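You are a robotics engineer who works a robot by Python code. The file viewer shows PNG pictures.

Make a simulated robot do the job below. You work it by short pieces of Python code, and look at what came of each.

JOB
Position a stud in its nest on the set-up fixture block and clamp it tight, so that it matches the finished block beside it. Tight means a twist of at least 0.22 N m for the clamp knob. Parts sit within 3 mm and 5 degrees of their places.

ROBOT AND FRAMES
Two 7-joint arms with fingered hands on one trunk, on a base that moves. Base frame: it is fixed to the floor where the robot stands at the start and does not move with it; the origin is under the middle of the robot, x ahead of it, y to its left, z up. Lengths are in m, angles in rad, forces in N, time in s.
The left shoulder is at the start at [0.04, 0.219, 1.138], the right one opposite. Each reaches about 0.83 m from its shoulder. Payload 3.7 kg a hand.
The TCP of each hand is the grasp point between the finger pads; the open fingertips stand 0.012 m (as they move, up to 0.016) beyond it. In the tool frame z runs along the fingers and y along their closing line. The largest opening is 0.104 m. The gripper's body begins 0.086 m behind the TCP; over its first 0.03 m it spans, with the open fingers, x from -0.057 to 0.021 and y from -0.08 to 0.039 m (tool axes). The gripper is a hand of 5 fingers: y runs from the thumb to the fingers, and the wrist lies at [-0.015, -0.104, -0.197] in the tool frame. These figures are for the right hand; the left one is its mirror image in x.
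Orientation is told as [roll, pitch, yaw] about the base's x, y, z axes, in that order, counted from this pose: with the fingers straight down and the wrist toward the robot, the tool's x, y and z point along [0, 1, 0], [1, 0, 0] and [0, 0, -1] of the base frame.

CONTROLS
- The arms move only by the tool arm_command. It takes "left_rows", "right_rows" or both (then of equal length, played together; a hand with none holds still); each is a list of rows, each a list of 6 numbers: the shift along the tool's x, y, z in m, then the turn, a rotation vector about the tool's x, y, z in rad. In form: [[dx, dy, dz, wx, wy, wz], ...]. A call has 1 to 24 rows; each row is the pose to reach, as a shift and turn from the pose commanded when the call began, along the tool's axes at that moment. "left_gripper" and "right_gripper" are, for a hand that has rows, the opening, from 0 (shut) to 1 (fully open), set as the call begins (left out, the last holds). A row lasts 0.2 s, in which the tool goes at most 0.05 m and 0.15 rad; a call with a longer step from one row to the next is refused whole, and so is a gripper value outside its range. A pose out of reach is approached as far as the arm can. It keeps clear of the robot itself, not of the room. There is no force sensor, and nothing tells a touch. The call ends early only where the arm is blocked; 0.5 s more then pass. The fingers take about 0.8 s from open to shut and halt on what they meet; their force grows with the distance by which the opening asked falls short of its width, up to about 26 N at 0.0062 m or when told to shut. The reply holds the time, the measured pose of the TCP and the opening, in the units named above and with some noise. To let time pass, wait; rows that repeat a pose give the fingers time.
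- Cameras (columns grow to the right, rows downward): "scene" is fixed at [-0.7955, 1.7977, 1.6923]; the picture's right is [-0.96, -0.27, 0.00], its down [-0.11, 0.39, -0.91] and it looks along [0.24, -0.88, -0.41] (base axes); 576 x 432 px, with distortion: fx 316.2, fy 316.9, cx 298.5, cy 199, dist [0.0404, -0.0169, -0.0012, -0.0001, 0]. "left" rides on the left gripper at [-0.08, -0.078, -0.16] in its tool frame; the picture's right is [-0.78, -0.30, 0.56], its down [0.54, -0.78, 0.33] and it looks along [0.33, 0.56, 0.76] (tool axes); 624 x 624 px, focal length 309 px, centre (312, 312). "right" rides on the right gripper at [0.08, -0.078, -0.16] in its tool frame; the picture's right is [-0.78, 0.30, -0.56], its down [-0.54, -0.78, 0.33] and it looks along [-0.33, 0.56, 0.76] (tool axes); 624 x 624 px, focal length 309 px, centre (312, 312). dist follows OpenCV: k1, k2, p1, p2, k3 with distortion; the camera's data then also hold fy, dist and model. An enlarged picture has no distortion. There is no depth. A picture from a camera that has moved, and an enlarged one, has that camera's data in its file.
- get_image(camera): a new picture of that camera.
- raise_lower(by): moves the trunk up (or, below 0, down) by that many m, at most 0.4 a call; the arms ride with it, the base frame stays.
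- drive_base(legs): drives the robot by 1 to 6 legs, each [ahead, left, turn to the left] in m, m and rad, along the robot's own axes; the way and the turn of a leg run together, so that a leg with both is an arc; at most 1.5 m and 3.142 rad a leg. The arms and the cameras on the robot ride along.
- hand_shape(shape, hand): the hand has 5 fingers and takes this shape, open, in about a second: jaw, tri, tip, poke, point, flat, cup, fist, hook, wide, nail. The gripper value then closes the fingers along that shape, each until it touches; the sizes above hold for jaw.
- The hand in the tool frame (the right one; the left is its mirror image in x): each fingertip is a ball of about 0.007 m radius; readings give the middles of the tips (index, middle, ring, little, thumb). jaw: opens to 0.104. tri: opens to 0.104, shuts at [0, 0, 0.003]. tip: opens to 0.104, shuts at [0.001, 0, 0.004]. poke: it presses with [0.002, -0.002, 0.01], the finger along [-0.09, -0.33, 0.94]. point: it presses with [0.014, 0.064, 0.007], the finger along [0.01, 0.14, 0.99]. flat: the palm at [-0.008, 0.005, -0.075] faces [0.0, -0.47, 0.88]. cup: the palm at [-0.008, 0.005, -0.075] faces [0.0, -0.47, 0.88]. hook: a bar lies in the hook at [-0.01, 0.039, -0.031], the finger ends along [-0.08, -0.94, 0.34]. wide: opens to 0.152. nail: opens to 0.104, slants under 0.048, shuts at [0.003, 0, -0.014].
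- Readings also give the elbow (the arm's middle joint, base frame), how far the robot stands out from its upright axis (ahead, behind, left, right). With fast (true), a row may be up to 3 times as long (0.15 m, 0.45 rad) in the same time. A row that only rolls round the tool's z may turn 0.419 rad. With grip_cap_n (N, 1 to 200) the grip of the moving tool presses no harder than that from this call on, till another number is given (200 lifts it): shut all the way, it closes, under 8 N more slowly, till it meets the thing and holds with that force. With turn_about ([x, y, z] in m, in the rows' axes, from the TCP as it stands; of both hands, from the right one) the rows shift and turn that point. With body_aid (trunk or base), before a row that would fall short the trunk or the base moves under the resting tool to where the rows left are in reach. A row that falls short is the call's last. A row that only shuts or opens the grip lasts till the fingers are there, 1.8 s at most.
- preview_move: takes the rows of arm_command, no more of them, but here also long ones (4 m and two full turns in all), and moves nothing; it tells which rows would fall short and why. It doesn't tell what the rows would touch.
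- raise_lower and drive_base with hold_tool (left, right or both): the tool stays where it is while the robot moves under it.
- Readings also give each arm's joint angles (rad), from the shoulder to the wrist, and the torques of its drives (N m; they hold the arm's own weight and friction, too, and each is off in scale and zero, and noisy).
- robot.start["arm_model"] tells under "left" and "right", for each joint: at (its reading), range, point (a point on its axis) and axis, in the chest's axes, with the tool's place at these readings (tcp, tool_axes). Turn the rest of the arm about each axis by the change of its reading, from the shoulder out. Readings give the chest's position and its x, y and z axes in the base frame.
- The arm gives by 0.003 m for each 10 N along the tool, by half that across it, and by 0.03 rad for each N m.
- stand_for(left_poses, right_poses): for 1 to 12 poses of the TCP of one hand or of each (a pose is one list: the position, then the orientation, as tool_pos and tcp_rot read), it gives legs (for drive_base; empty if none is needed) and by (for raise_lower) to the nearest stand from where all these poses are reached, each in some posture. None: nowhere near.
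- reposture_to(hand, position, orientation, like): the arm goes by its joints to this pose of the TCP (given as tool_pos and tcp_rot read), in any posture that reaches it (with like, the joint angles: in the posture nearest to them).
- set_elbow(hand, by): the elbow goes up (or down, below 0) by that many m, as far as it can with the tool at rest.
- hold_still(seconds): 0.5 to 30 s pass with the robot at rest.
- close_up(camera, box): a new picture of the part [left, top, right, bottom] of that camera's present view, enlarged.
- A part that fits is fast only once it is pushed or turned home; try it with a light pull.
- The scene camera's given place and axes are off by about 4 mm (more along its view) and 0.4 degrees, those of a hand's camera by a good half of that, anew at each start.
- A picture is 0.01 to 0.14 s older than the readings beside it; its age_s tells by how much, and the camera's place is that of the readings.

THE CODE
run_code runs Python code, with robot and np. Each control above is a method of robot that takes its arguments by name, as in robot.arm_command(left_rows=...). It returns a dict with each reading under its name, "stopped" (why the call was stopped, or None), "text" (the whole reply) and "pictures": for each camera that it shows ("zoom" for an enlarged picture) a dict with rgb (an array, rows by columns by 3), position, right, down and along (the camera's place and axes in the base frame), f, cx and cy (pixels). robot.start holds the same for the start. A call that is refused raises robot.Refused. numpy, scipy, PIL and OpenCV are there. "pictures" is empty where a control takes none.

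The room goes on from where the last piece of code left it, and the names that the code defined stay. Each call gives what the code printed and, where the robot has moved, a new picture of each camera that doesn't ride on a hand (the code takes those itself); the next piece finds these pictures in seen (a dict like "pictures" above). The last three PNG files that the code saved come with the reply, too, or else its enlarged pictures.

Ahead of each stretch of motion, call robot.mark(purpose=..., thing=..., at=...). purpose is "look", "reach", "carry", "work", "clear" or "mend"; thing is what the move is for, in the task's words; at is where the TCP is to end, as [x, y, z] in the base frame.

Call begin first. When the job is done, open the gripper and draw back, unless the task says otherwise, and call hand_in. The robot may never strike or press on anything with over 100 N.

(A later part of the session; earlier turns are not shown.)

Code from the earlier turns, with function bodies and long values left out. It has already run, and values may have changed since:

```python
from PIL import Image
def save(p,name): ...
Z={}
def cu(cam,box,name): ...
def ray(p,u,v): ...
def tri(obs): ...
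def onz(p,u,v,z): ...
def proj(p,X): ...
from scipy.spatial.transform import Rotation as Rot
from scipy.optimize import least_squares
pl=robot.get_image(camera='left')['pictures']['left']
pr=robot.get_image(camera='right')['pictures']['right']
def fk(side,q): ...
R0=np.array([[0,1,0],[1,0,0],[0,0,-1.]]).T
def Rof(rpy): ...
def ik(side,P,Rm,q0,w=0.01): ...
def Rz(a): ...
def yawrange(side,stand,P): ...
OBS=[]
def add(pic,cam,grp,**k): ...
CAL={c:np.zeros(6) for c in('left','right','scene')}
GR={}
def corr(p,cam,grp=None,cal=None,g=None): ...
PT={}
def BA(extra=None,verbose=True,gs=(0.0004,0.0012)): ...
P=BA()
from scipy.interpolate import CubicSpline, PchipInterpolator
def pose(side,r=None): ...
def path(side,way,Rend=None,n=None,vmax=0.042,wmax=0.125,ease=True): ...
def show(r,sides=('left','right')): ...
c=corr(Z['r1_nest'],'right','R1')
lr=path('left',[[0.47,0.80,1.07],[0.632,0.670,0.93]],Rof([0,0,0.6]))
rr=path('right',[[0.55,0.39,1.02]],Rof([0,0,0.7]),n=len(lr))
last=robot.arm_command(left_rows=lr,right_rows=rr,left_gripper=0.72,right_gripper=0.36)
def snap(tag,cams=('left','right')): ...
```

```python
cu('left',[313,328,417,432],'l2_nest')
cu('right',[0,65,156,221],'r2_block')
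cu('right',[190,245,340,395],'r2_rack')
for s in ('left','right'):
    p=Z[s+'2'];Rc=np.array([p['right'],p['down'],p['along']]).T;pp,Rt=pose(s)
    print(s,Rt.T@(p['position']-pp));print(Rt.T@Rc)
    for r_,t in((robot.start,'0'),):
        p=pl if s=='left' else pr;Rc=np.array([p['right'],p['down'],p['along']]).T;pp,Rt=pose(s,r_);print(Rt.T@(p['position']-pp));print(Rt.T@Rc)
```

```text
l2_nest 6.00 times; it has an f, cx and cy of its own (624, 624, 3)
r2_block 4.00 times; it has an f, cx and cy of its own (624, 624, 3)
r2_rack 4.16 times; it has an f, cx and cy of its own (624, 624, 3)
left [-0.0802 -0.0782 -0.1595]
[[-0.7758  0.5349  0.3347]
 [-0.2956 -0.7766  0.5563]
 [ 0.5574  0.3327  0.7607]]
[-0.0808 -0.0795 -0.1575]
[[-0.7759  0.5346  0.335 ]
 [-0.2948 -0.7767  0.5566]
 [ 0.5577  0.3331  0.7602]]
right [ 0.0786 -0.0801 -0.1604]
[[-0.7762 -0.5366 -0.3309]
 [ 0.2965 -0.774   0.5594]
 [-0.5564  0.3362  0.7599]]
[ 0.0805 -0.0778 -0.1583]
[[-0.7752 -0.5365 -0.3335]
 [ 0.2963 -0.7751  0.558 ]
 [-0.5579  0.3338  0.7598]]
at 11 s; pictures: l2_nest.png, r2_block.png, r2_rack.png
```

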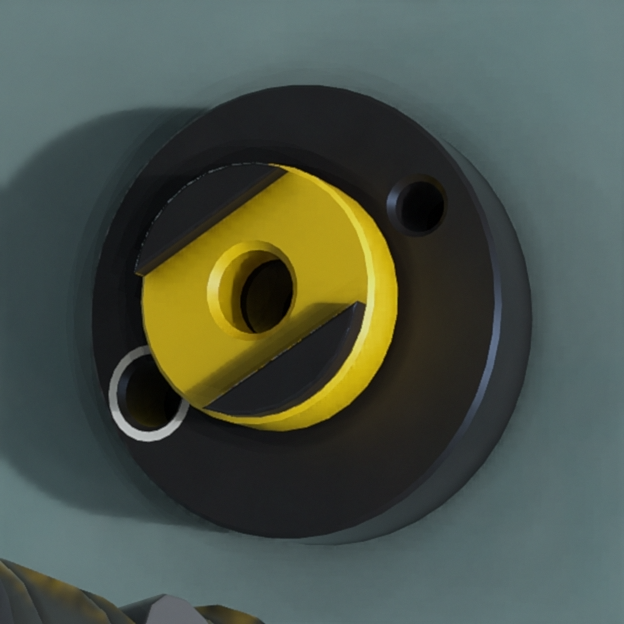

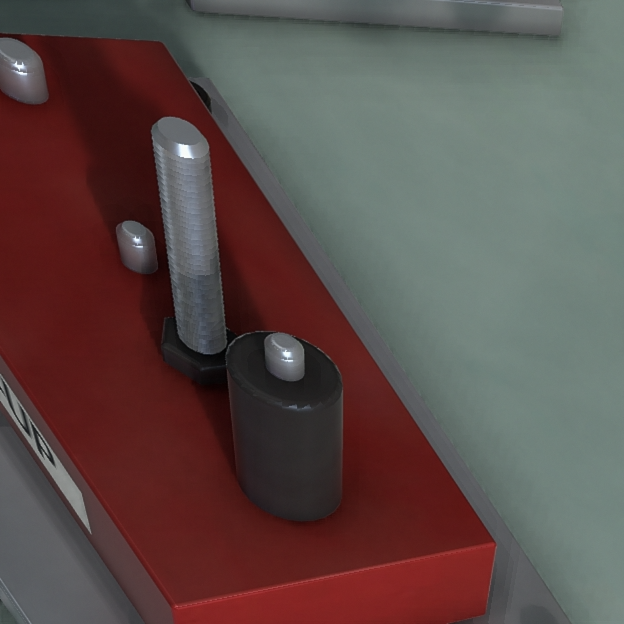

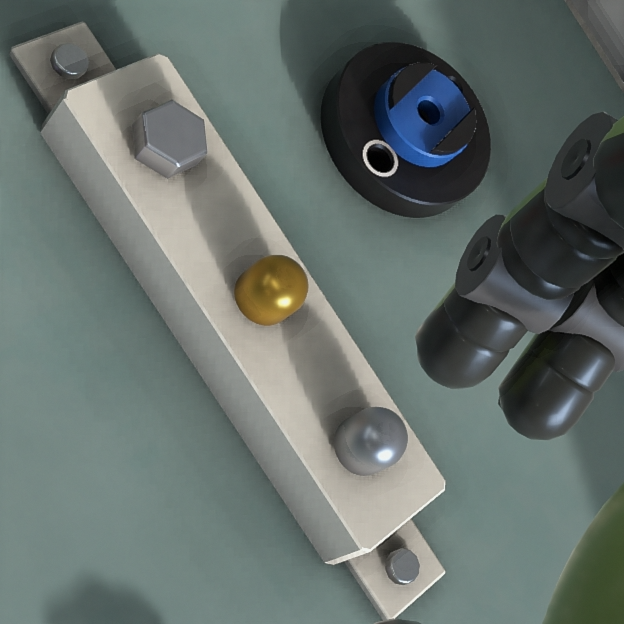

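```python
cu('right',[20,130,230,340],'r2_mid')
cu('right',[85,295,285,495],'r2_strap')
cu('left',[190,290,624,624],'l2_wide')
```

```text
r2_mid 2.97 times; it has an f, cx and cy of its own (624, 624, 3)
r2_strap 3.12 times; it has an f, cx and cy of its own (624, 624, 3)
l2_wide 1.44 times; it has an f, cx and cy of its own (624, 624, 3)
at 11 s; pictures: r2_mid.png, r2_strap.png, l2_wide.png
```

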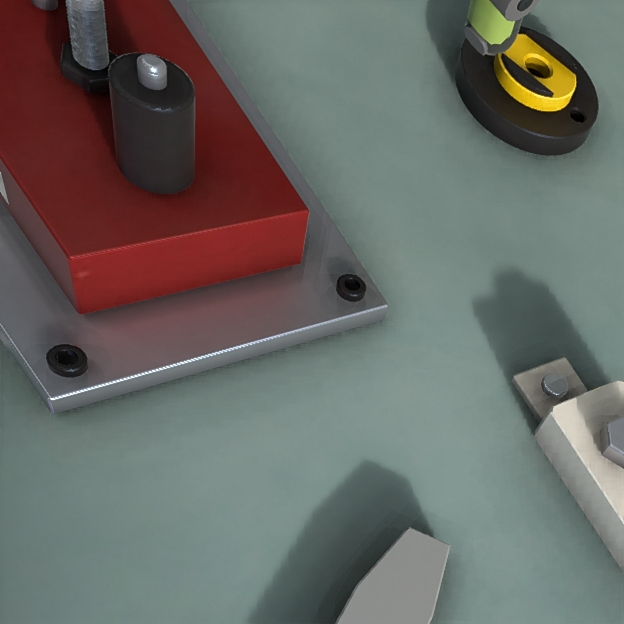

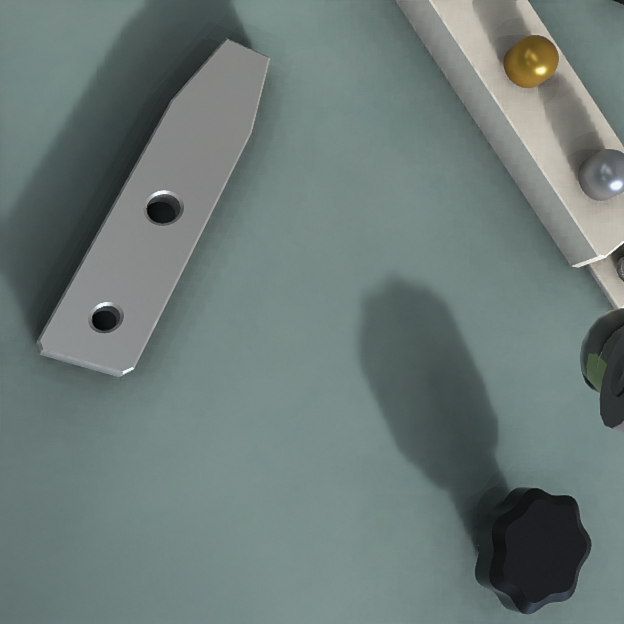

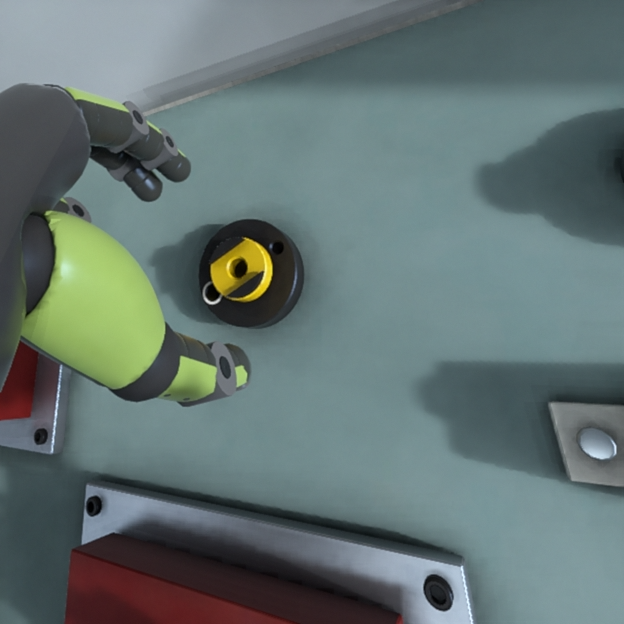

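```python
OBS[:]=[o for o in OBS if not(o[0]=='r1_master' and o[3]=='mTR')]
add('l2_nest','left','L2',yhole=(252,290),ysmall=(416.5,205.5),ybush=(149,394))
add('r2_block','right','R2',rod=(179,130),pinS=(132,228),pinB=(13,48),heel=(281,341),bFL=(163,42),bFR=(494,545),bNR=(175,605))
add('r2_mid','right','R2',sNR=(66,357),sFR=(351,285),yhole=(539,65),ysmall=(578,116),bNRb=(81,313))
add('r2_rack','right','R2',tab2=(70,60),tab1=(403,566),hexh=(173,135),gold=(272,289),silver=(372,440),bluehole=(429,110),bbush=(380,158))
add('r2_strap','right','R2',h1=(164,208),h2=(106,317),knob=(541,546),n1=(228,40),n2=(270,59))
add('r1_rack','right','R1',n1=(174,309),n2=(210,308))
add('l2_wide','left','L2',sFL=(92,506),sFR=(438,594),tab2=(597,444))
def level(P):
    r=[]
    for g in (['bFL','bFR','bNL','bNR'],['sFL','sFR','sNL','sNR'],['h1','h2','n1','n2'],['ybush','ysmall'],['mbush','msmall'],['mheel','mn1','mn2'],['tab1','tab2'],['silver','gold']):
        z=np.array([P[n][2] for n in g if n in P]);r.extend((z-z.mean())/0.0002)
    return r
P=BA(level,gs=(0.0006,0.0015))
for n in P: print(n,P[n])
RCT={'left':np.array([[-0.7758,0.5352,0.334],[-0.2958,-0.7762,0.5568],[0.5574,0.3332,0.7604]])}
RCT['right']=RCT['left']*np.array([[1,-1,-1],[-1,1,1],[-1,1,1]])
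for s in RCT:
    U,_,Vt=np.linalg.svd(RCT[s]);RCT[s]=U@Vt
OFF={'left':np.array([-0.08,-0.078,-0.16]),'right':np.array([0.08,-0.078,-0.16])}
def tcp_from(p,side,g=None):
    Rc=np.array([p['right'],p['down'],p['along']]).T;U,_,Vt=np.linalg.svd(Rc);Rc=U@Vt;pos=np.array(p['position'])
    if g is not None: pos=pos+Rc@g[:3];Rc=Rc@Rot.from_rotvec(g[3:]).as_matrix()
    Rt=Rc@RCT[side].T
    return pos-Rt@OFF[side],Rt
def rpy(Rt): return Rot.from_matrix(Rt@R0.T).as_euler('xyz')
for s,g in(('left','L2'),('right','R2')):
    a,b=tcp_from(Z[s+'2'],s);print(a,rpy(b));a,b=tcp_from(Z[s+'2'],s,GR[g]);print(a,rpy(b))
```

```text
rms 0.6219789849516291 [('l_parts', 'knob', array([-2.8, -2.2])), ('l_setup', 'heel', array([-3.6,  0.4]))]
left [-0.002   0.0007  0.0044  0.0023  0.0014 -0.0052]
right [ 0.0004  0.0018 -0.0024  0.0029  0.0069 -0.0025]
scene [-0.0015 -0.0011  0.0003  0.0053 -0.0025  0.0021]
L0 [-0.0017 -0.0004  0.0003  0.0001 -0.0015  0.0004]
L1 [-0.     -0.0002 -0.0001  0.0004  0.0002 -0.0011]
L2 [ 0.0002  0.0003  0.0003 -0.0001  0.0003  0.0003]
R0 [ 0.0002  0.0002  0.      0.0007 -0.0002 -0.0006]
R1 [ 0.0002 -0.0001 -0.0003  0.0007 -0.      0.0006]
R2 [-0.0002  0.0002  0.0001 -0.0004  0.0009 -0.0009]
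knob [0.5515 0.3131 0.886 ]
silver [0.6218 0.408  0.8894]
gold [0.6115 0.4548 0.8894]
hexh [0.6019 0.5016 0.8893]
h1 [0.4927 0.4474 0.8722]
h2 [0.4712 0.4239 0.8723]
bluehole [0.6937 0.497  0.8795]
bbush [0.674  0.4876 0.8729]
tab1 [0.6294 0.3729 0.8667]
tab2 [0.5941 0.5364 0.8667]
sFR [0.5345 0.5798 0.8737]
sNR [0.4547 0.5625 0.8738]
heel [0.4868 0.6054 0.9427]
ybush [0.6202 0.6879 0.8734]
bFR [0.5224 0.591  0.9002]
bNR [0.4613 0.5779 0.9002]
bNRb [0.4615 0.578  0.8708]
sFL [0.5005 0.7381 0.8738]
sNL [0.4203 0.7206 0.8738]
pinB [0.4659 0.7025 0.9093]
pinS [0.475  0.6606 0.909 ]
rod [0.4803 0.6367 0.9574]
bFL [0.4941 0.7223 0.9003]
bNL [0.4328 0.7091 0.9002]
mbush [0.529  0.9307 0.9128]
msmall [0.5382 0.8882 0.9128]
mheel [0.5511 0.8335 0.9481]
mknob [0.5436 0.865  0.9772]
mTL [0.5022 0.9056 0.892 ]
mBL [0.5026 0.9055 0.8775]
mTR [0.5173 0.8371 0.8917]
mBR [0.5176 0.8372 0.8782]
mn1 [0.5389 0.9194 0.9481]
mn2 [0.5252 0.9166 0.948 ]
yhole [0.6343 0.6714 0.8812]
ysmall [0.6481 0.655  0.8734]
n1 [0.5249 0.492  0.8722]
n2 [0.5345 0.4824 0.8722]
[0.6295 0.6683 0.9316] [ 0.0022 -0.0005  0.5996]
[0.6293 0.6682 0.9311] [ 0.0022 -0.0001  0.5993]
[0.5512 0.3885 1.0199] [0.0032 0.0017 0.7017]
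[0.5511 0.3882 1.0198] [0.0019 0.0019 0.7018]
at 11 s; pictures: none, as the robot has not moved
```

```python
import cv2
def toolcam(side,p,cal=None):
    cal=CAL[side] if cal is None else cal
    Rc=RCT[side];R2=Rc@Rot.from_rotvec(cal[3:]).as_matrix()
    return dict(position=OFF[side]+Rc@cal[:3],right=R2[:,0],down=R2[:,1],along=R2[:,2],f=p['f'],cx=p['cx'],cy=p['cy'])
def circ(img,c,X,r,col):
    u=proj(c,X);d=np.linalg.norm(np.array(X)-c['position']);cv2.circle(img,(int(u[0]*16),int(u[1]*16)),int(16*c['f']*r/d),col,1,cv2.LINE_AA,4);cv2.drawMarker(img,(int(u[0]),int(u[1])),col,cv2.MARKER_CROSS,8)
for side,box in(('left',[230,270,430,490]),('right',[255,290,385,445])):
    z=cu(side,box,side+'_tips');img=np.ascontiguousarray(np.clip((z['rgb']/255.)**0.7*255,0,255).astype(np.uint8))
    for i in (0,1,4):
        circ(img,toolcam(side,z),last[side+'_fingertips'][i],0.007,(255,0,0));circ(img,toolcam(side,z,np.zeros(6)),last[side+'_fingertips'][i],0.007,(0,255,255))
    Image.fromarray(img).save(side+'_tips.png')
```

```text
left_tips 2.84 times; it has an f, cx and cy of its own (624, 624, 3)
right_tips 4.03 times; it has an f, cx and cy of its own (624, 624, 3)
at 11 s; pictures: left_tips.png, right_tips.png
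```

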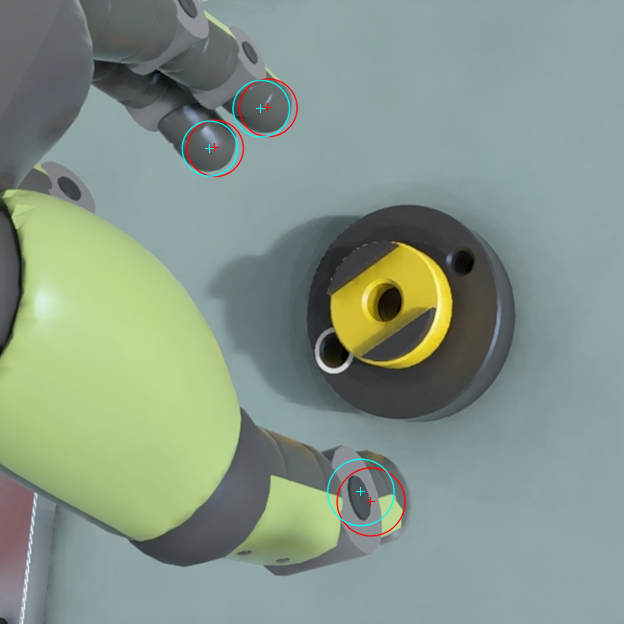

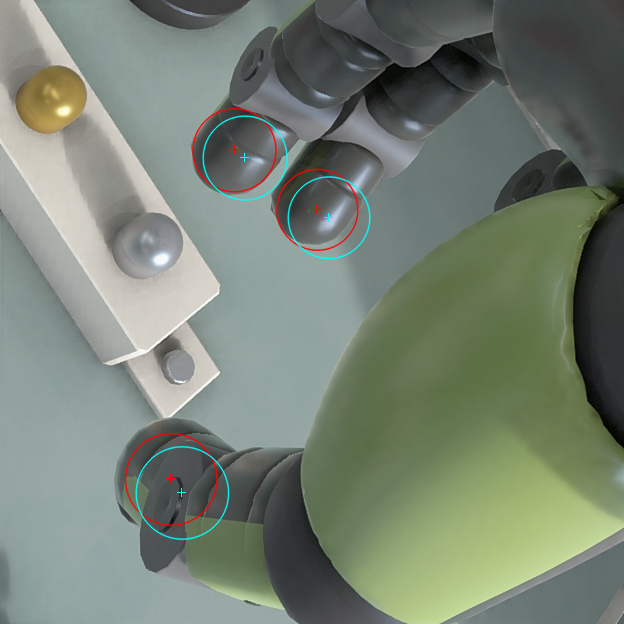

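```python
TIPS=[]
for side,uv in(('left',[(263,109),(211,148),(368,495)]),('right',[(235,153),(315,210),(172,476)])):
    for i,u in zip((0,1,4),uv): TIPS.append((side,Z[side+'_tips'],np.array(last[side+'_fingertips'][i]),np.array(u,float)))
def BA(extra=None,verbose=True,gs=(0.0006,0.0015)):
    cnt={}
    for o in OBS: cnt.setdefault(o[3],set()).add(o[2])
    names=[n for n in cnt if len(cnt[n])>1]
    obs=[o for o in OBS if o[3] in names]
    grps=sorted({o[2] for o in obs if o[1]!='scene'});cams=['left','right','scene']
    X0=[tri([(corr(Z[o[0]],o[1]),o[4],o[5]) for o in obs if o[3]==n])[0] for n in names]
    x0=np.r_[np.concatenate([CAL[c] for c in cams]),np.zeros(6*len(grps)),np.ravel(X0)]
    def un(x):
        return {c:x[6*i:6*i+6] for i,c in enumerate(cams)},{g:x[18+6*i:24+6*i] for i,g in enumerate(grps)},dict(zip(names,x[18+6*len(grps):].reshape(-1,3)))
    pics=sorted({(o[0],o[1],o[2]) for o in obs})
    def f(x):
        C,G,P=un(x);r=[]
        cp={a:corr(Z[a],b,cal=C[b],g=G.get(g,np.zeros(6))) for a,b,g in pics}
        for o in obs:
            s=max(1.2,Z[o[0]]['f']/1500.)*(1.5 if o[3] in('knob','silver','gold','hexh','mknob') else 1)
            r.extend((proj(cp[o[0]],P[o[3]])-o[4:6])/s)
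        for c in cams: r.extend(C[c]/(np.array([.004,.004,.006,.007,.007,.007]) if c=='scene' else np.array([.002,.002,.003]+[.004]*3)))
        for g in grps: r.extend(G[g]/np.array([gs[0]]*3+[gs[1]]*3)/(2 if g[1:]=='0' else 1))
        for s,z,X,u in TIPS: r.extend((proj(toolcam(s,z,C[s]),X)-u)/z['f']*0.2/0.0007)
        if extra: r.extend(extra(P))
        return np.array(r)
    s=least_squares(f,x0,x_scale=0.001,loss='soft_l1',f_scale=2)
    C,G,P=un(s.x);CAL.update(C);GR.update(G);PT.update(P)
    r=f(s.x)[:2*len(obs)].reshape(-1,2)
    if verbose:
        print('rms',r.std(),[(o[0],o[3],e.round(1)) for o,e in zip(obs,r) if np.abs(e).max()>2.5])
        for c in cams: print(c,C[c])
        for g in grps: print(g,G[g])
    return P
P=BA(level)
for n in ('ybush','ysmall','yhole','pinB','pinS','h1','bFL'): print(n,P[n])
CUR={'left':tcp_from(Z['left2'],'left',GR['L2']),'right':tcp_from(Z['right2'],'right',GR['R2'])}
def pose(side,r=None): return CUR[side]
def snap(tag,cams=('left','right'),sv=True):
    for c in cams:
        p=robot.get_image(camera=c)['pictures'][c];Z[c+tag]=p;CUR[c]=tcp_from(p,c);print(c,'cam tcp',CUR[c][0],rpy(CUR[c][1]))
        if sv: save(p,c+'.png')
nc=(P['ybush']+P['ysmall'])/2
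tgt=np.r_[nc[:2],nc[2]+0.001];print(tgt)
lr=path('left',[[tgt[0],tgt[1],tgt[2]+0.025],tgt],Rof([0,0,0.6]),vmax=0.018)
last=robot.arm_command(left_rows=lr,left_gripper=0.68)
show(last,['left']);snap('3',sv=False)
cu('left',[255,300,385,430],'l3_nest');cu('right',[160,115,240,195],'r3_nest')
```

```text
rms 0.5813830545568252 [('l_setup', 'heel', array([-3.8,  0.4]))]
left [-0.0014  0.001   0.0037  0.0029  0.0012 -0.0046]
right [ 0.0004  0.0016 -0.0031  0.002   0.0068 -0.0026]
scene [-0.0013 -0.0006  0.0005  0.0058 -0.0024  0.0021]
L0 [-0.0019 -0.0004  0.0003  0.0002 -0.0016  0.0005]
L1 [-0.0002 -0.0002 -0.      0.0004 -0.0001 -0.0014]
L2 [ 0.      0.0004  0.0003 -0.0001  0.      0.0005]
R0 [ 0.0002  0.0002  0.      0.0003 -0.     -0.0003]
R1 [ 0.0003 -0.     -0.0002  0.0004  0.0002  0.0007]
R2 [-0.0002  0.0004  0.0001 -0.0007  0.0006 -0.001 ]
ybush [0.6197 0.6873 0.8736]
ysmall [0.6476 0.6544 0.8736]
yhole [0.6338 0.6709 0.8814]
pinB [0.4655 0.7021 0.9096]
pinS [0.4745 0.6602 0.9093]
h1 [0.4922 0.4469 0.8725]
bFL [0.4936 0.7218 0.9005]
[0.6337 0.6709 0.8746]
t 12.4 stopped None
left [0.6393, 0.6723, 0.8915] [-0.008, 0.014, 0.598] open 0.0697 elbow [0.2992, 0.7878, 1.047]
  q [1.257, 0.058, -1.115, 1.002, 0.478, -1.504, 1.194] tau [2.75, -1.36, -1.61, -0.51, 1.69, -0.54, -0.18]
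  tips [[-0.0092, 0.0417, 0.0042], [0.0091, 0.0419, 0.0042], [0.025, -0.0069, -0.0552], [0.0379, -0.008, -0.0618], [0.0009, -0.0418, 0.0026]]
left cam tcp [0.639  0.6705 0.8898] [-0.0088  0.0154  0.5974]
right cam tcp [0.5494 0.388  1.0208] [0.0016 0.0011 0.6994]
l3_nest 4.80 times; it has an f, cx and cy of its own (624, 624, 3)
r3_nest 7.80 times; it has an f, cx and cy of its own (624, 624, 3)
at 12 s; pictures: scene, l3_nest.png, r3_nest.png
```

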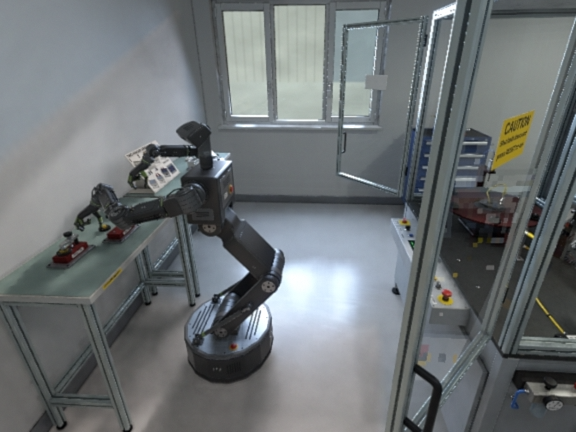

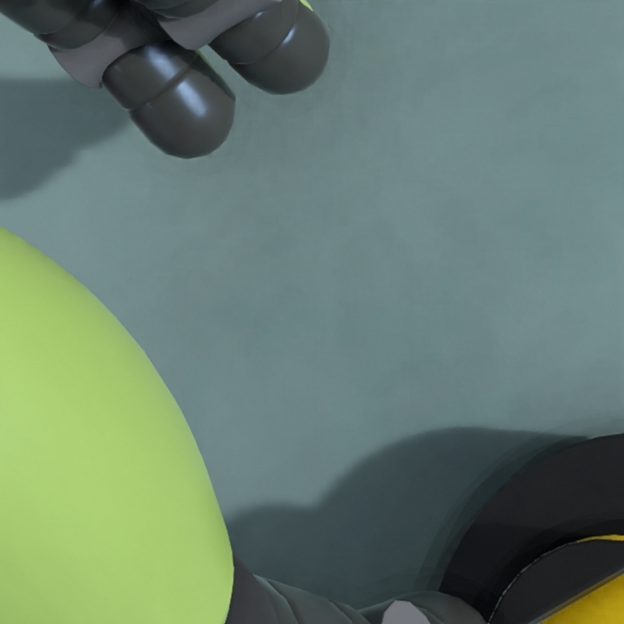

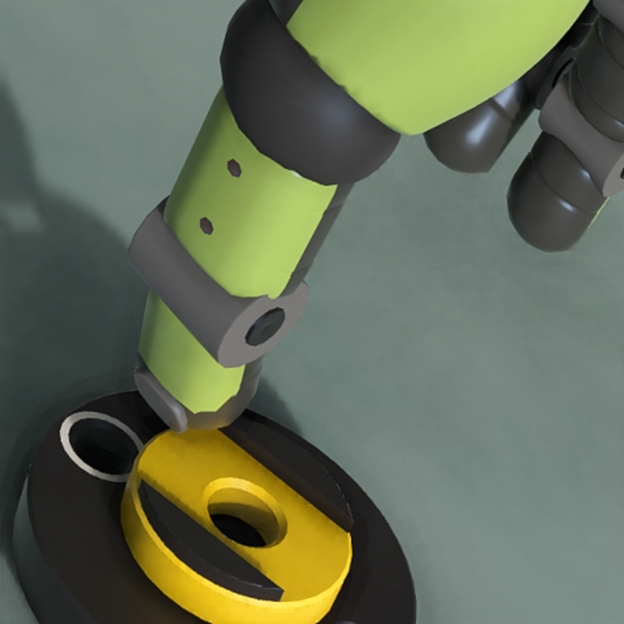

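```python
print(last['text'])
save(Z['left3'],'left.png');save(Z['right3'],'right.png')
cu('scene',[70,190,140,250],'s3')
print(np.array(lr))
```

```text
time: 12.4
left_tool_pos: [0.6393, 0.6723, 0.8915]
left_tcp_rot: [-0.008, 0.014, 0.598]
left_opening: 0.0697
left_shape: tri
left_fingertips: [[-0.0092, 0.0417, 0.0042], [0.0091, 0.0419, 0.0042], [0.025, -0.0069, -0.0552], [0.0379, -0.008, -0.0618], [0.0009, -0.0418, 0.0026]]
left_joint angles: [1.257, 0.058, -1.115, 1.002, 0.478, -1.504, 1.194]
left_joint torques: [2.75, -1.36, -1.61, -0.51, 1.69, -0.54, -0.18]
left_elbow: [0.2992, 0.7878, 1.047]
right_tool_pos: [0.5505, 0.3889, 1.0199]
right_tcp_rot: [0.001, 0.002, 0.699]
right_opening: 0.0385
right_shape: tri
right_fingertips: [[0.0092, 0.0267, 0.0046], [-0.009, 0.0255, 0.0039], [-0.0252, -0.0079, -0.0552], [-0.037, -0.0083, -0.0614], [0.0001, -0.0276, 0.0032]]
right_joint angles: [1.691, 1.03, -1.466, 1.847, -1.667, 1.145, -2.784]
right_joint torques: [11.65, -1.75, 6.23, 0.2, -0.08, -0.58, 0.07]
right_elbow: [0.3163, 0.0743, 1.1591]
left joints allow a turn about the tool's z of: [1.745, -0.524]
trunk travel left (down, up): [-0.375, 0.096]
robot x, y, heading: [0.0074, 0.5005, 0.2]
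stands out: [0.72, 0.36, 0.296, 0.551]
chest position: [0.006, 0.4999, 1.1379]
chest axes: [[0.9802, 0.198, 0.0003], [-0.198, 0.9802, 0.0011], [0.0, -0.0011, 1.0]]
s3 7.33 times; it has an f, cx and cy of its own (435, 576, 3)
[[-0.0003  0.0026  0.0111  0.     -0.0005 -0.0001]
 [-0.0006  0.005   0.0282  0.0001 -0.0013 -0.0003]
 [-0.0007  0.005   0.0453  0.0002 -0.002  -0.0005]
 [-0.0007  0.005   0.0567  0.0002 -0.0025 -0.0007]]
at 12 s; pictures: left.png, right.png, s3.png
```

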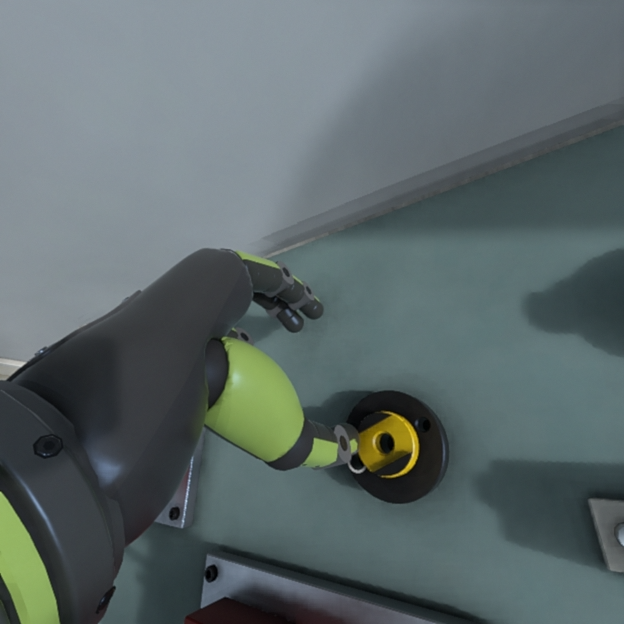

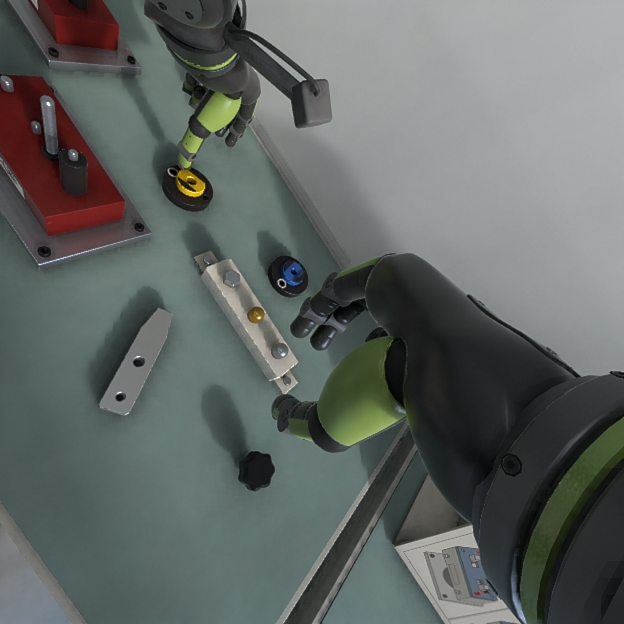

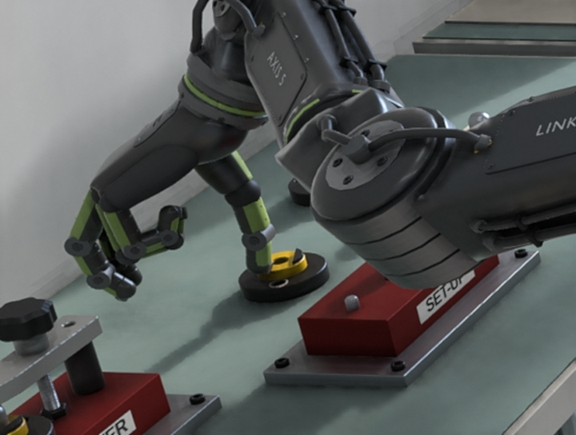

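```python
cu('left',[335,382,465,512],'l3_nest');cu('right',[150,145,230,225],'r3_nest');cu('right',[0,65,240,305],'r3_wide')
```

```text
l3_nest 4.80 times; it has an f, cx and cy of its own (624, 624, 3)
r3_nest 7.80 times; it has an f, cx and cy of its own (624, 624, 3)
r3_wide 2.60 times; it has an f, cx and cy of its own (624, 624, 3)
at 12 s; pictures: l3_nest.png, r3_nest.png, r3_wide.png
```

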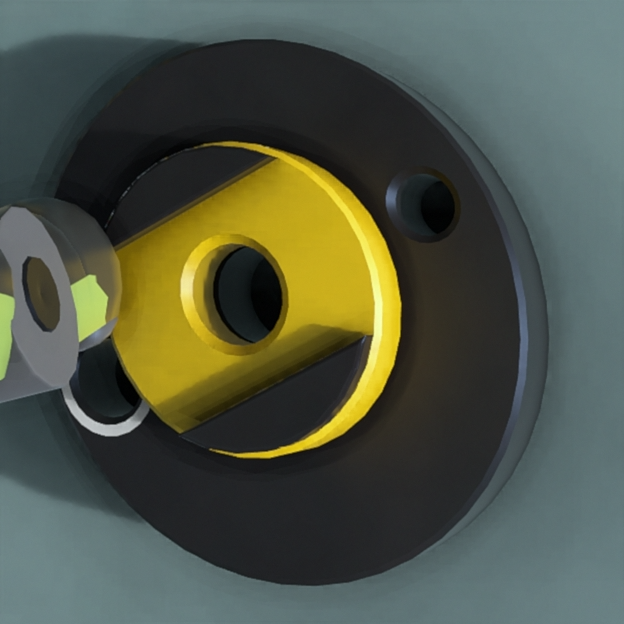

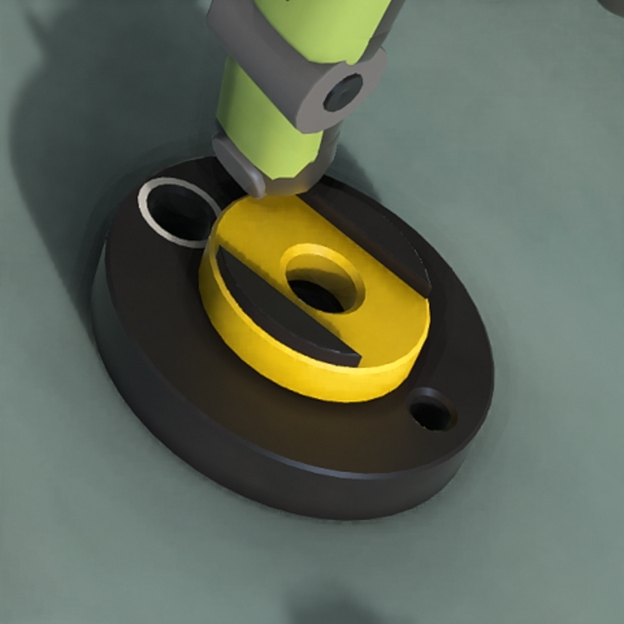

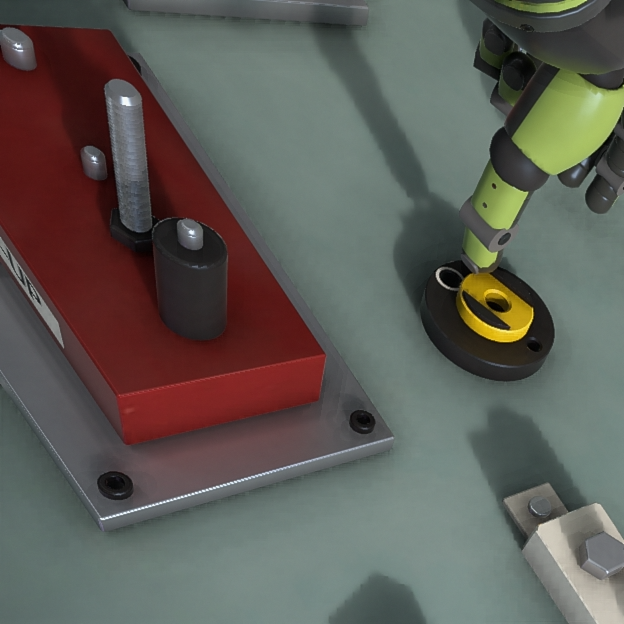

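```python
add('l3_nest','left','L3',y2hole=(234,295),y2small=(423.5,204.5),y2bush=(107,381))
add('r3_nest','right','R3',y2hole=(322,278),y2small=(433,409),y2bush=(181,212))
add('r3_wide','right','R3',rod=(122,88),pinS=(91,151),pinB=(14,34),heel=(187,224),bFL=(110,30),bFR=(325,355),bNR=(118,395),sNR=(115,483),sFR=(362,419),tab2=(540,506))
_lv=level
def level2(P):
    r=_lv(P)
    for a,b in(('y2hole','yhole'),('y2small','ysmall'),('y2bush','ybush')): r.append((P[a][2]-P[b][2])/0.0002)
    return r
P=BA(level2)
for n in ('y2bush','y2small','y2hole','ybush','pinB','pinS','h1','bFL'): print(n,P[n])
d=P['y2bush']-P['y2small'];print(np.linalg.norm(d),np.degrees(np.arctan2(d[1],d[0])))
pp,Rt=tcp_from(Z['left3'],'left',GR['L3']);print(pp,[pp+Rt@np.array(t) for t in last['left_fingertips']])
```

```text
rms 0.5622301525321829 [('l_setup', 'heel', array([-4. ,  0.3]))]
left [-0.0014  0.0012  0.004   0.0031  0.0012 -0.0045]
right [ 0.0004  0.0017 -0.0026  0.0017  0.007  -0.003 ]
scene [-0.0013 -0.0004 -0.0005  0.0059 -0.0022  0.0019]
L0 [-0.0016 -0.0005  0.0003  0.0004 -0.0015  0.0004]
L1 [-0.0001 -0.0002  0.      0.0003 -0.0002 -0.0015]
L2 [0.0004 0.0001 0.0003 0.0002 0.0004 0.0002]
L3 [-0.0006  0.0004 -0.0001 -0.0004 -0.0005  0.0003]
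R0 [0.0002 0.0002 0.     0.0005 0.0001 0.0001]
R1 [ 0.0003 -0.0001 -0.0002  0.0007  0.0001  0.001 ]
R2 [-0.0002  0.0004  0.0001 -0.0009  0.0009 -0.0007]
R3 [ 0.      0.0002  0.0001 -0.0002  0.     -0.0007]
y2bush [0.5923 0.6465 0.873 ]
y2small [0.6191 0.6126 0.8729]
y2hole [0.6057 0.6296 0.8807]
ybush [0.6202 0.6873 0.873 ]
pinB [0.466  0.7021 0.909 ]
pinS [0.475  0.6601 0.9086]
h1 [0.4925 0.4468 0.872 ]
bFL [0.4941 0.7218 0.8999]
0.04311722661440978 128.33840256282704
[0.6384 0.671  0.8901] [array([0.678 , 0.6867, 0.8853]), array([0.6679, 0.702 , 0.8852]), array([0.6191, 0.6886, 0.9452]), array([0.611 , 0.6987, 0.9517]), array([0.6033, 0.6481, 0.8881])]
at 12 s; pictures: none, as the robot has not moved
```

```python
nc=(P['y2bush']+P['y2small'])/2
robot.mark(purpose='mend',thing='yellow nest',at=[nc[0],nc[1],0.874])
CUR['left']=(tgt.copy(),Rof([0,0,0.6]))
lr=path('left',[[tgt[0]+0.002,tgt[1],0.908],[0.62,0.65,0.918],[nc[0],nc[1],0.906]],Rof([0,0,0.6]),vmax=0.02)
last=robot.arm_command(left_rows=lr,left_gripper=0.72)
show(last,['left']);snap('4',sv=False)
def around(cam,tag,X,half,name):
    u=proj(corr(Z[cam+tag],cam),X);x0=int(np.clip(u[0]-half,0,624-2*half));y0=int(np.clip(u[1]-half,0,624-2*half))
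    return cu(cam,[x0,y0,x0+2*half,y0+2*half],name)
around('left','4',nc,65,'l4_nest');around('right','4',nc+[0,0,0.02],60,'r4_nest')
for k,c in(('l4_nest','left'),('r4_nest','right')): print([proj(corr(Z[k],c),P[n]).round(1) for n in('y2bush','y2hole','y2small')])
```

```text
t 14.9 stopped None
left [0.6072, 0.6289, 0.9065] [0.004, -0.001, 0.599] open 0.0739 elbow [0.3001, 0.7813, 1.0454]
  q [1.25, 0.044, -1.145, 1.187, 0.464, -1.667, 1.306] tau [23.66, 0.03, 4.55, 3.96, -0.91, 0.15, 0.05]
  tips [[-0.0094, 0.0439, 0.004], [0.0097, 0.0448, 0.0036], [0.025, -0.0069, -0.0552], [0.0379, -0.008, -0.0618], [0.0001, -0.0458, 0.0034]]
left cam tcp [0.6068 0.629  0.9063] [0.0039 0.0003 0.5981]
right cam tcp [0.5517 0.3889 1.0192] [0.002  0.0014 0.7008]
l4_nest 4.80 times; it has an f, cx and cy of its own (624, 624, 3)
r4_nest 5.20 times; it has an f, cx and cy of its own (624, 624, 3)
[array([199.2, 391.3]), array([286.8, 305.5]), array([435.6, 234.2])]
[array([203.3, 308.9]), array([298.6, 353.2]), array([372.7, 440.7])]
at 15 s; pictures: scene, l4_nest.png, r4_nest.png
```

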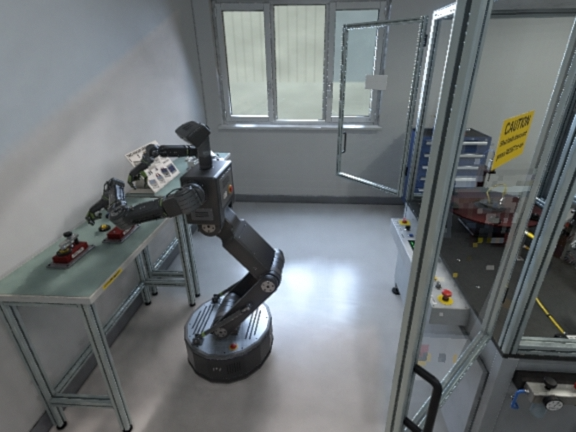

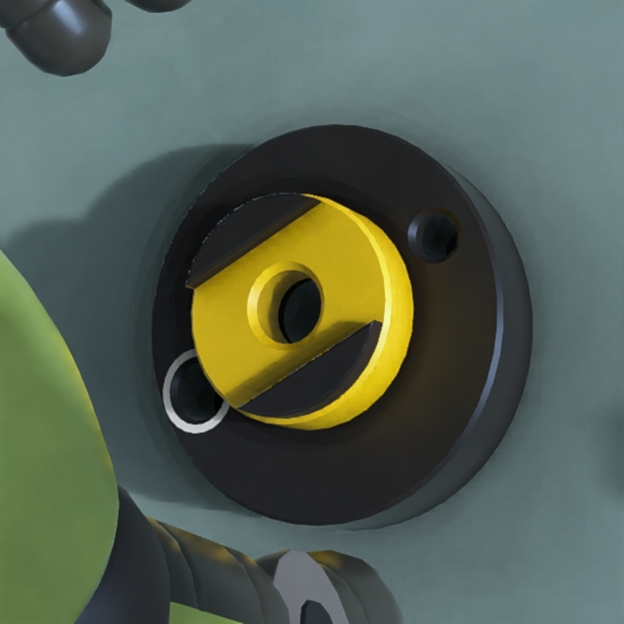

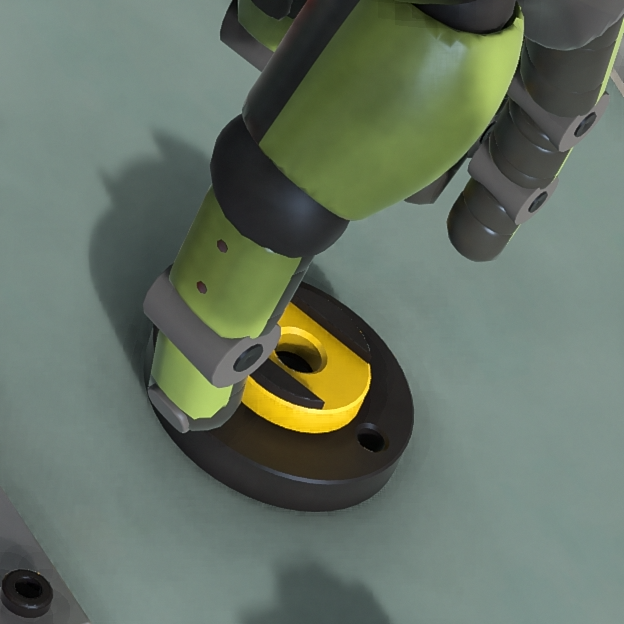

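```python
robot.mark(purpose='reach',thing='yellow nest',at=[nc[0],nc[1],0.874])
def rel(side,dw,dyaw=0,fr=(0.25,0.6,0.88,1.0),dR=None):
    Rt=CUR[side][1];d=Rt.T@np.array(dw,float);w=Rt.T@(np.array([0,0,dyaw]) if dR is None else np.array(dR))
    return [list(np.r_[d*f,w*f]) for f in fr]
lr=rel('left',np.r_[nc[:2],0.874]-CUR['left'][0])
last=robot.arm_command(left_rows=lr)
show(last,['left']);snap('5',sv=False)
around('left','5',nc,80,'l5_nest');around('right','5',nc+[0,0,0.01],50,'r5_nest')
for k,c in(('l5_nest','left'),('r5_nest','right')): print([proj(corr(Z[k],c),P[n]).round(1) for n in('y2bush','y2hole','y2small')])
```

```text
t 16.2 stopped None
left [0.6058, 0.6312, 0.8737] [0.004, 0.001, 0.599] open 0.0739 elbow [0.2965, 0.7801, 1.0301]
  q [1.194, 0.047, -1.164, 1.175, 0.429, -1.616, 1.325] tau [24.08, -0.62, 4.35, 4.49, -0.87, 0.22, 0.05]
  tips [[-0.0094, 0.0439, 0.004], [0.0097, 0.0448, 0.0036], [0.025, -0.0069, -0.0552], [0.0379, -0.008, -0.0618], [0.0001, -0.0458, 0.0034]]
left cam tcp [0.6041 0.63   0.8728] [ 0.0037 -0.0008  0.6005]
right cam tcp [0.5518 0.3889 1.0192] [0.0019 0.0012 0.7007]
l5_nest 3.90 times; it has an f, cx and cy of its own (624, 624, 3)
r5_nest 6.24 times; it has an f, cx and cy of its own (624, 624, 3)
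[array([210.7, 384. ]), array([285. , 301.9]), array([422.7, 236.1])]
[array([199.8, 270.5]), array([314.2, 323.7]), array([403. , 428.7])]
at 16 s; pictures: scene, l5_nest.png, r5_nest.png
```

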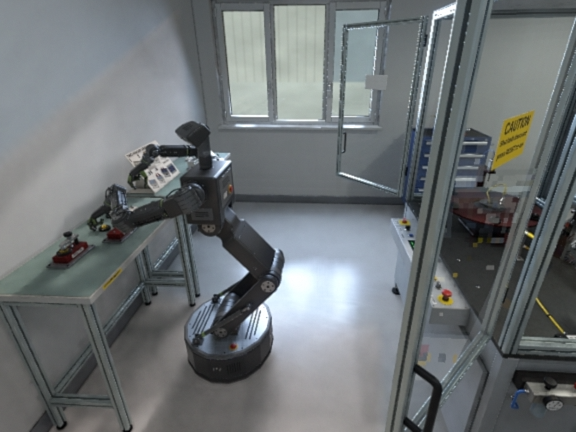

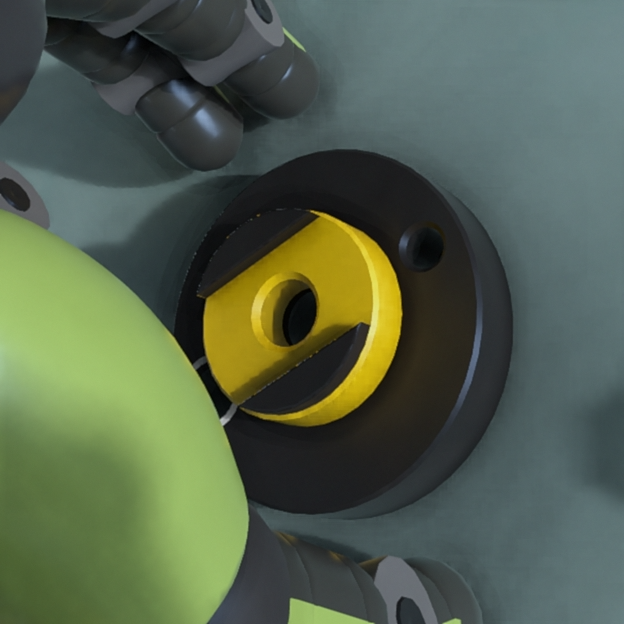

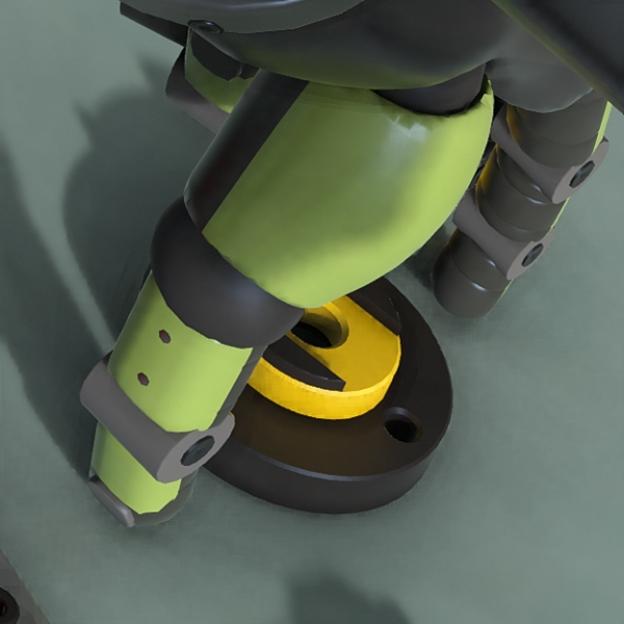

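```python
last=robot.arm_command(left_rows=[[0,0,0,0,0,0]],left_gripper=0.0,grip_cap_n=16)
show(last,['left']);snap('6',sv=False)
cu('left',[int(x) for x in (245,295,405,455)],'l6_nest');around('right','6',nc+[0,0,0.01],50,'r6_nest');print()
```

```text
t 17.7 stopped None
left [0.6059, 0.6314, 0.8739] [0.004, 0.001, 0.599] open 0.0515 elbow [0.2965, 0.7801, 1.0301]
  q [1.194, 0.047, -1.164, 1.175, 0.429, -1.618, 1.325] tau [24.41, -1.38, 4.85, 4.9, -0.8, 0.21, 0.0]
  tips [[-0.0091, 0.0319, 0.0039], [0.0091, 0.0306, 0.0036], [0.025, -0.0069, -0.0551], [0.0363, -0.0083, -0.0626], [0.0001, -0.0349, 0.0028]]
left cam tcp [0.6042 0.6302 0.873 ] [ 0.0041 -0.0006  0.6007]
right cam tcp [0.5517 0.3889 1.0192] [0.002  0.0013 0.7009]
l6_nest 3.90 times; it has an f, cx and cy of its own (624, 624, 3)
r6_nest 6.24 times; it has an f, cx and cy of its own (624, 624, 3)
at 18 s; pictures: scene, l6_nest.png, r6_nest.png
```

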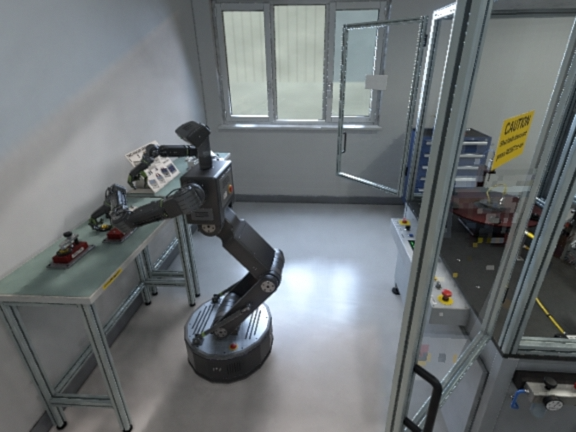

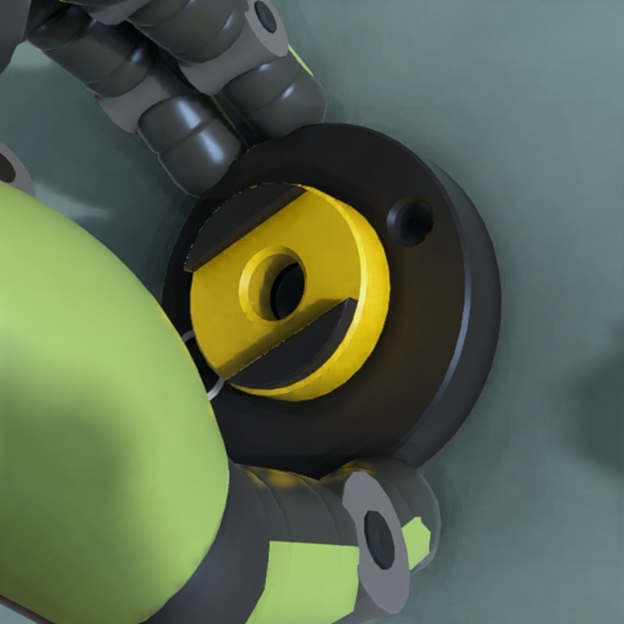

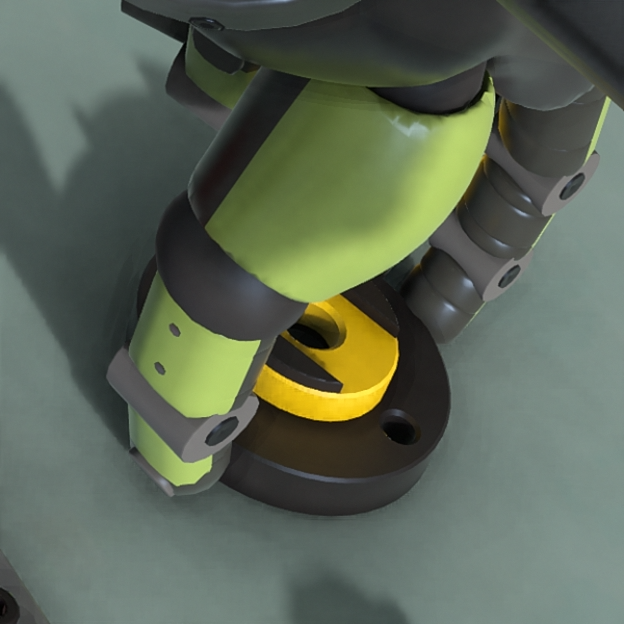

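```python
tc=toolcam('left',Z['l6_nest'])
hc=onz(tc,272,284,-0.0073);hs=onz(tc,410,220,0.0005);print(hc,hs,np.linalg.norm((hc-hs)[:2]))
tc5=toolcam('left',Z['l5_nest']);print(onz(tc5,284,310,-0.0073),onz(tc5,422,246,0.0005))
pc=(P['pinB']+P['pinS'])/2;d=P['heel']-P['pinB'];az=np.arctan2(-d[1],-d[0]);print(pc,np.degrees(az))
dd=Rof([0,0,0])@(hc-hs);az0=np.arctan2(dd[1],dd[0]);yaw=az-az0;print(np.degrees(az0),yaw)
Rp=Rof([0,0,yaw]);hov=np.r_[(pc-Rp@np.r_[hc[:2],0])[:2],0.928];print(hov)
CUR['left']=(np.array([0.6052,0.6305,0.8735]),Rof([0.0035,0,0.5995]))
lr=path('left',[[0.604,0.634,0.90],[0.585,0.68,0.938],[0.53,0.694,0.94],hov],Rp,vmax=0.028)
print(len(lr),robot.preview_move(left_rows=lr)['text'])
robot.mark(purpose='carry',thing='yellow nest',at=[hov[0],hov[1],0.912])
last=robot.arm_command(left_rows=lr)
show(last,['left']);snap('7',sv=False)
cu('left',[245,295,405,455],'l7_nest');cu('right',[0,10,170,180],'r7_nest');cu('left',[240,250,600,610],'l7_wide');print()
```

```text
[-0.0005 -0.0007 -0.0073] [-0.022   0.0005  0.0005] 0.02150696236940036
[-0.0003  0.0004 -0.0073] [-0.0218  0.0015  0.0005]
[0.4705 0.6811 0.9088] 102.0059503393643
93.09233983668699 0.15557185151206587
[0.4711 0.6818 0.928 ]
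11 every row is in reach
left fingertips at the last pose, as now bent (base frame): [[0.505, 0.678, 0.924], [0.501, 0.696, 0.924], [0.461, 0.706, 0.984], [0.458, 0.716, 0.991], [0.437, 0.677, 0.925]]
t 20.3 stopped None
left [0.4714, 0.6817, 0.9288] [0.0, -0.005, 0.154] open 0.0489 elbow [0.2247, 0.9204, 1.0192]
  q [1.101, 0.527, -1.058, 1.998, 0.665, -1.703, 1.098] tau [21.52, 1.07, 5.91, 2.55, -0.86, 0.5, 0.02]
  tips [[-0.0094, 0.0308, 0.0033], [0.0082, 0.0293, 0.0036], [0.0242, -0.0048, -0.066], [0.0365, -0.0062, -0.0711], [0.0001, -0.0349, 0.0028]]
left cam tcp [0.4714 0.6817 0.9281] [-0.0006 -0.0053  0.1545]
right cam tcp [0.5516 0.3891 1.0192] [0.0019 0.0016 0.7007]
l7_nest 3.90 times; it has an f, cx and cy of its own (624, 624, 3)
r7_nest 3.67 times; it has an f, cx and cy of its own (624, 624, 3)
l7_wide 1.73 times; it has an f, cx and cy of its own (624, 624, 3)
at 20 s; pictures: scene, l7_nest.png, r7_nest.png, l7_wide.png
```

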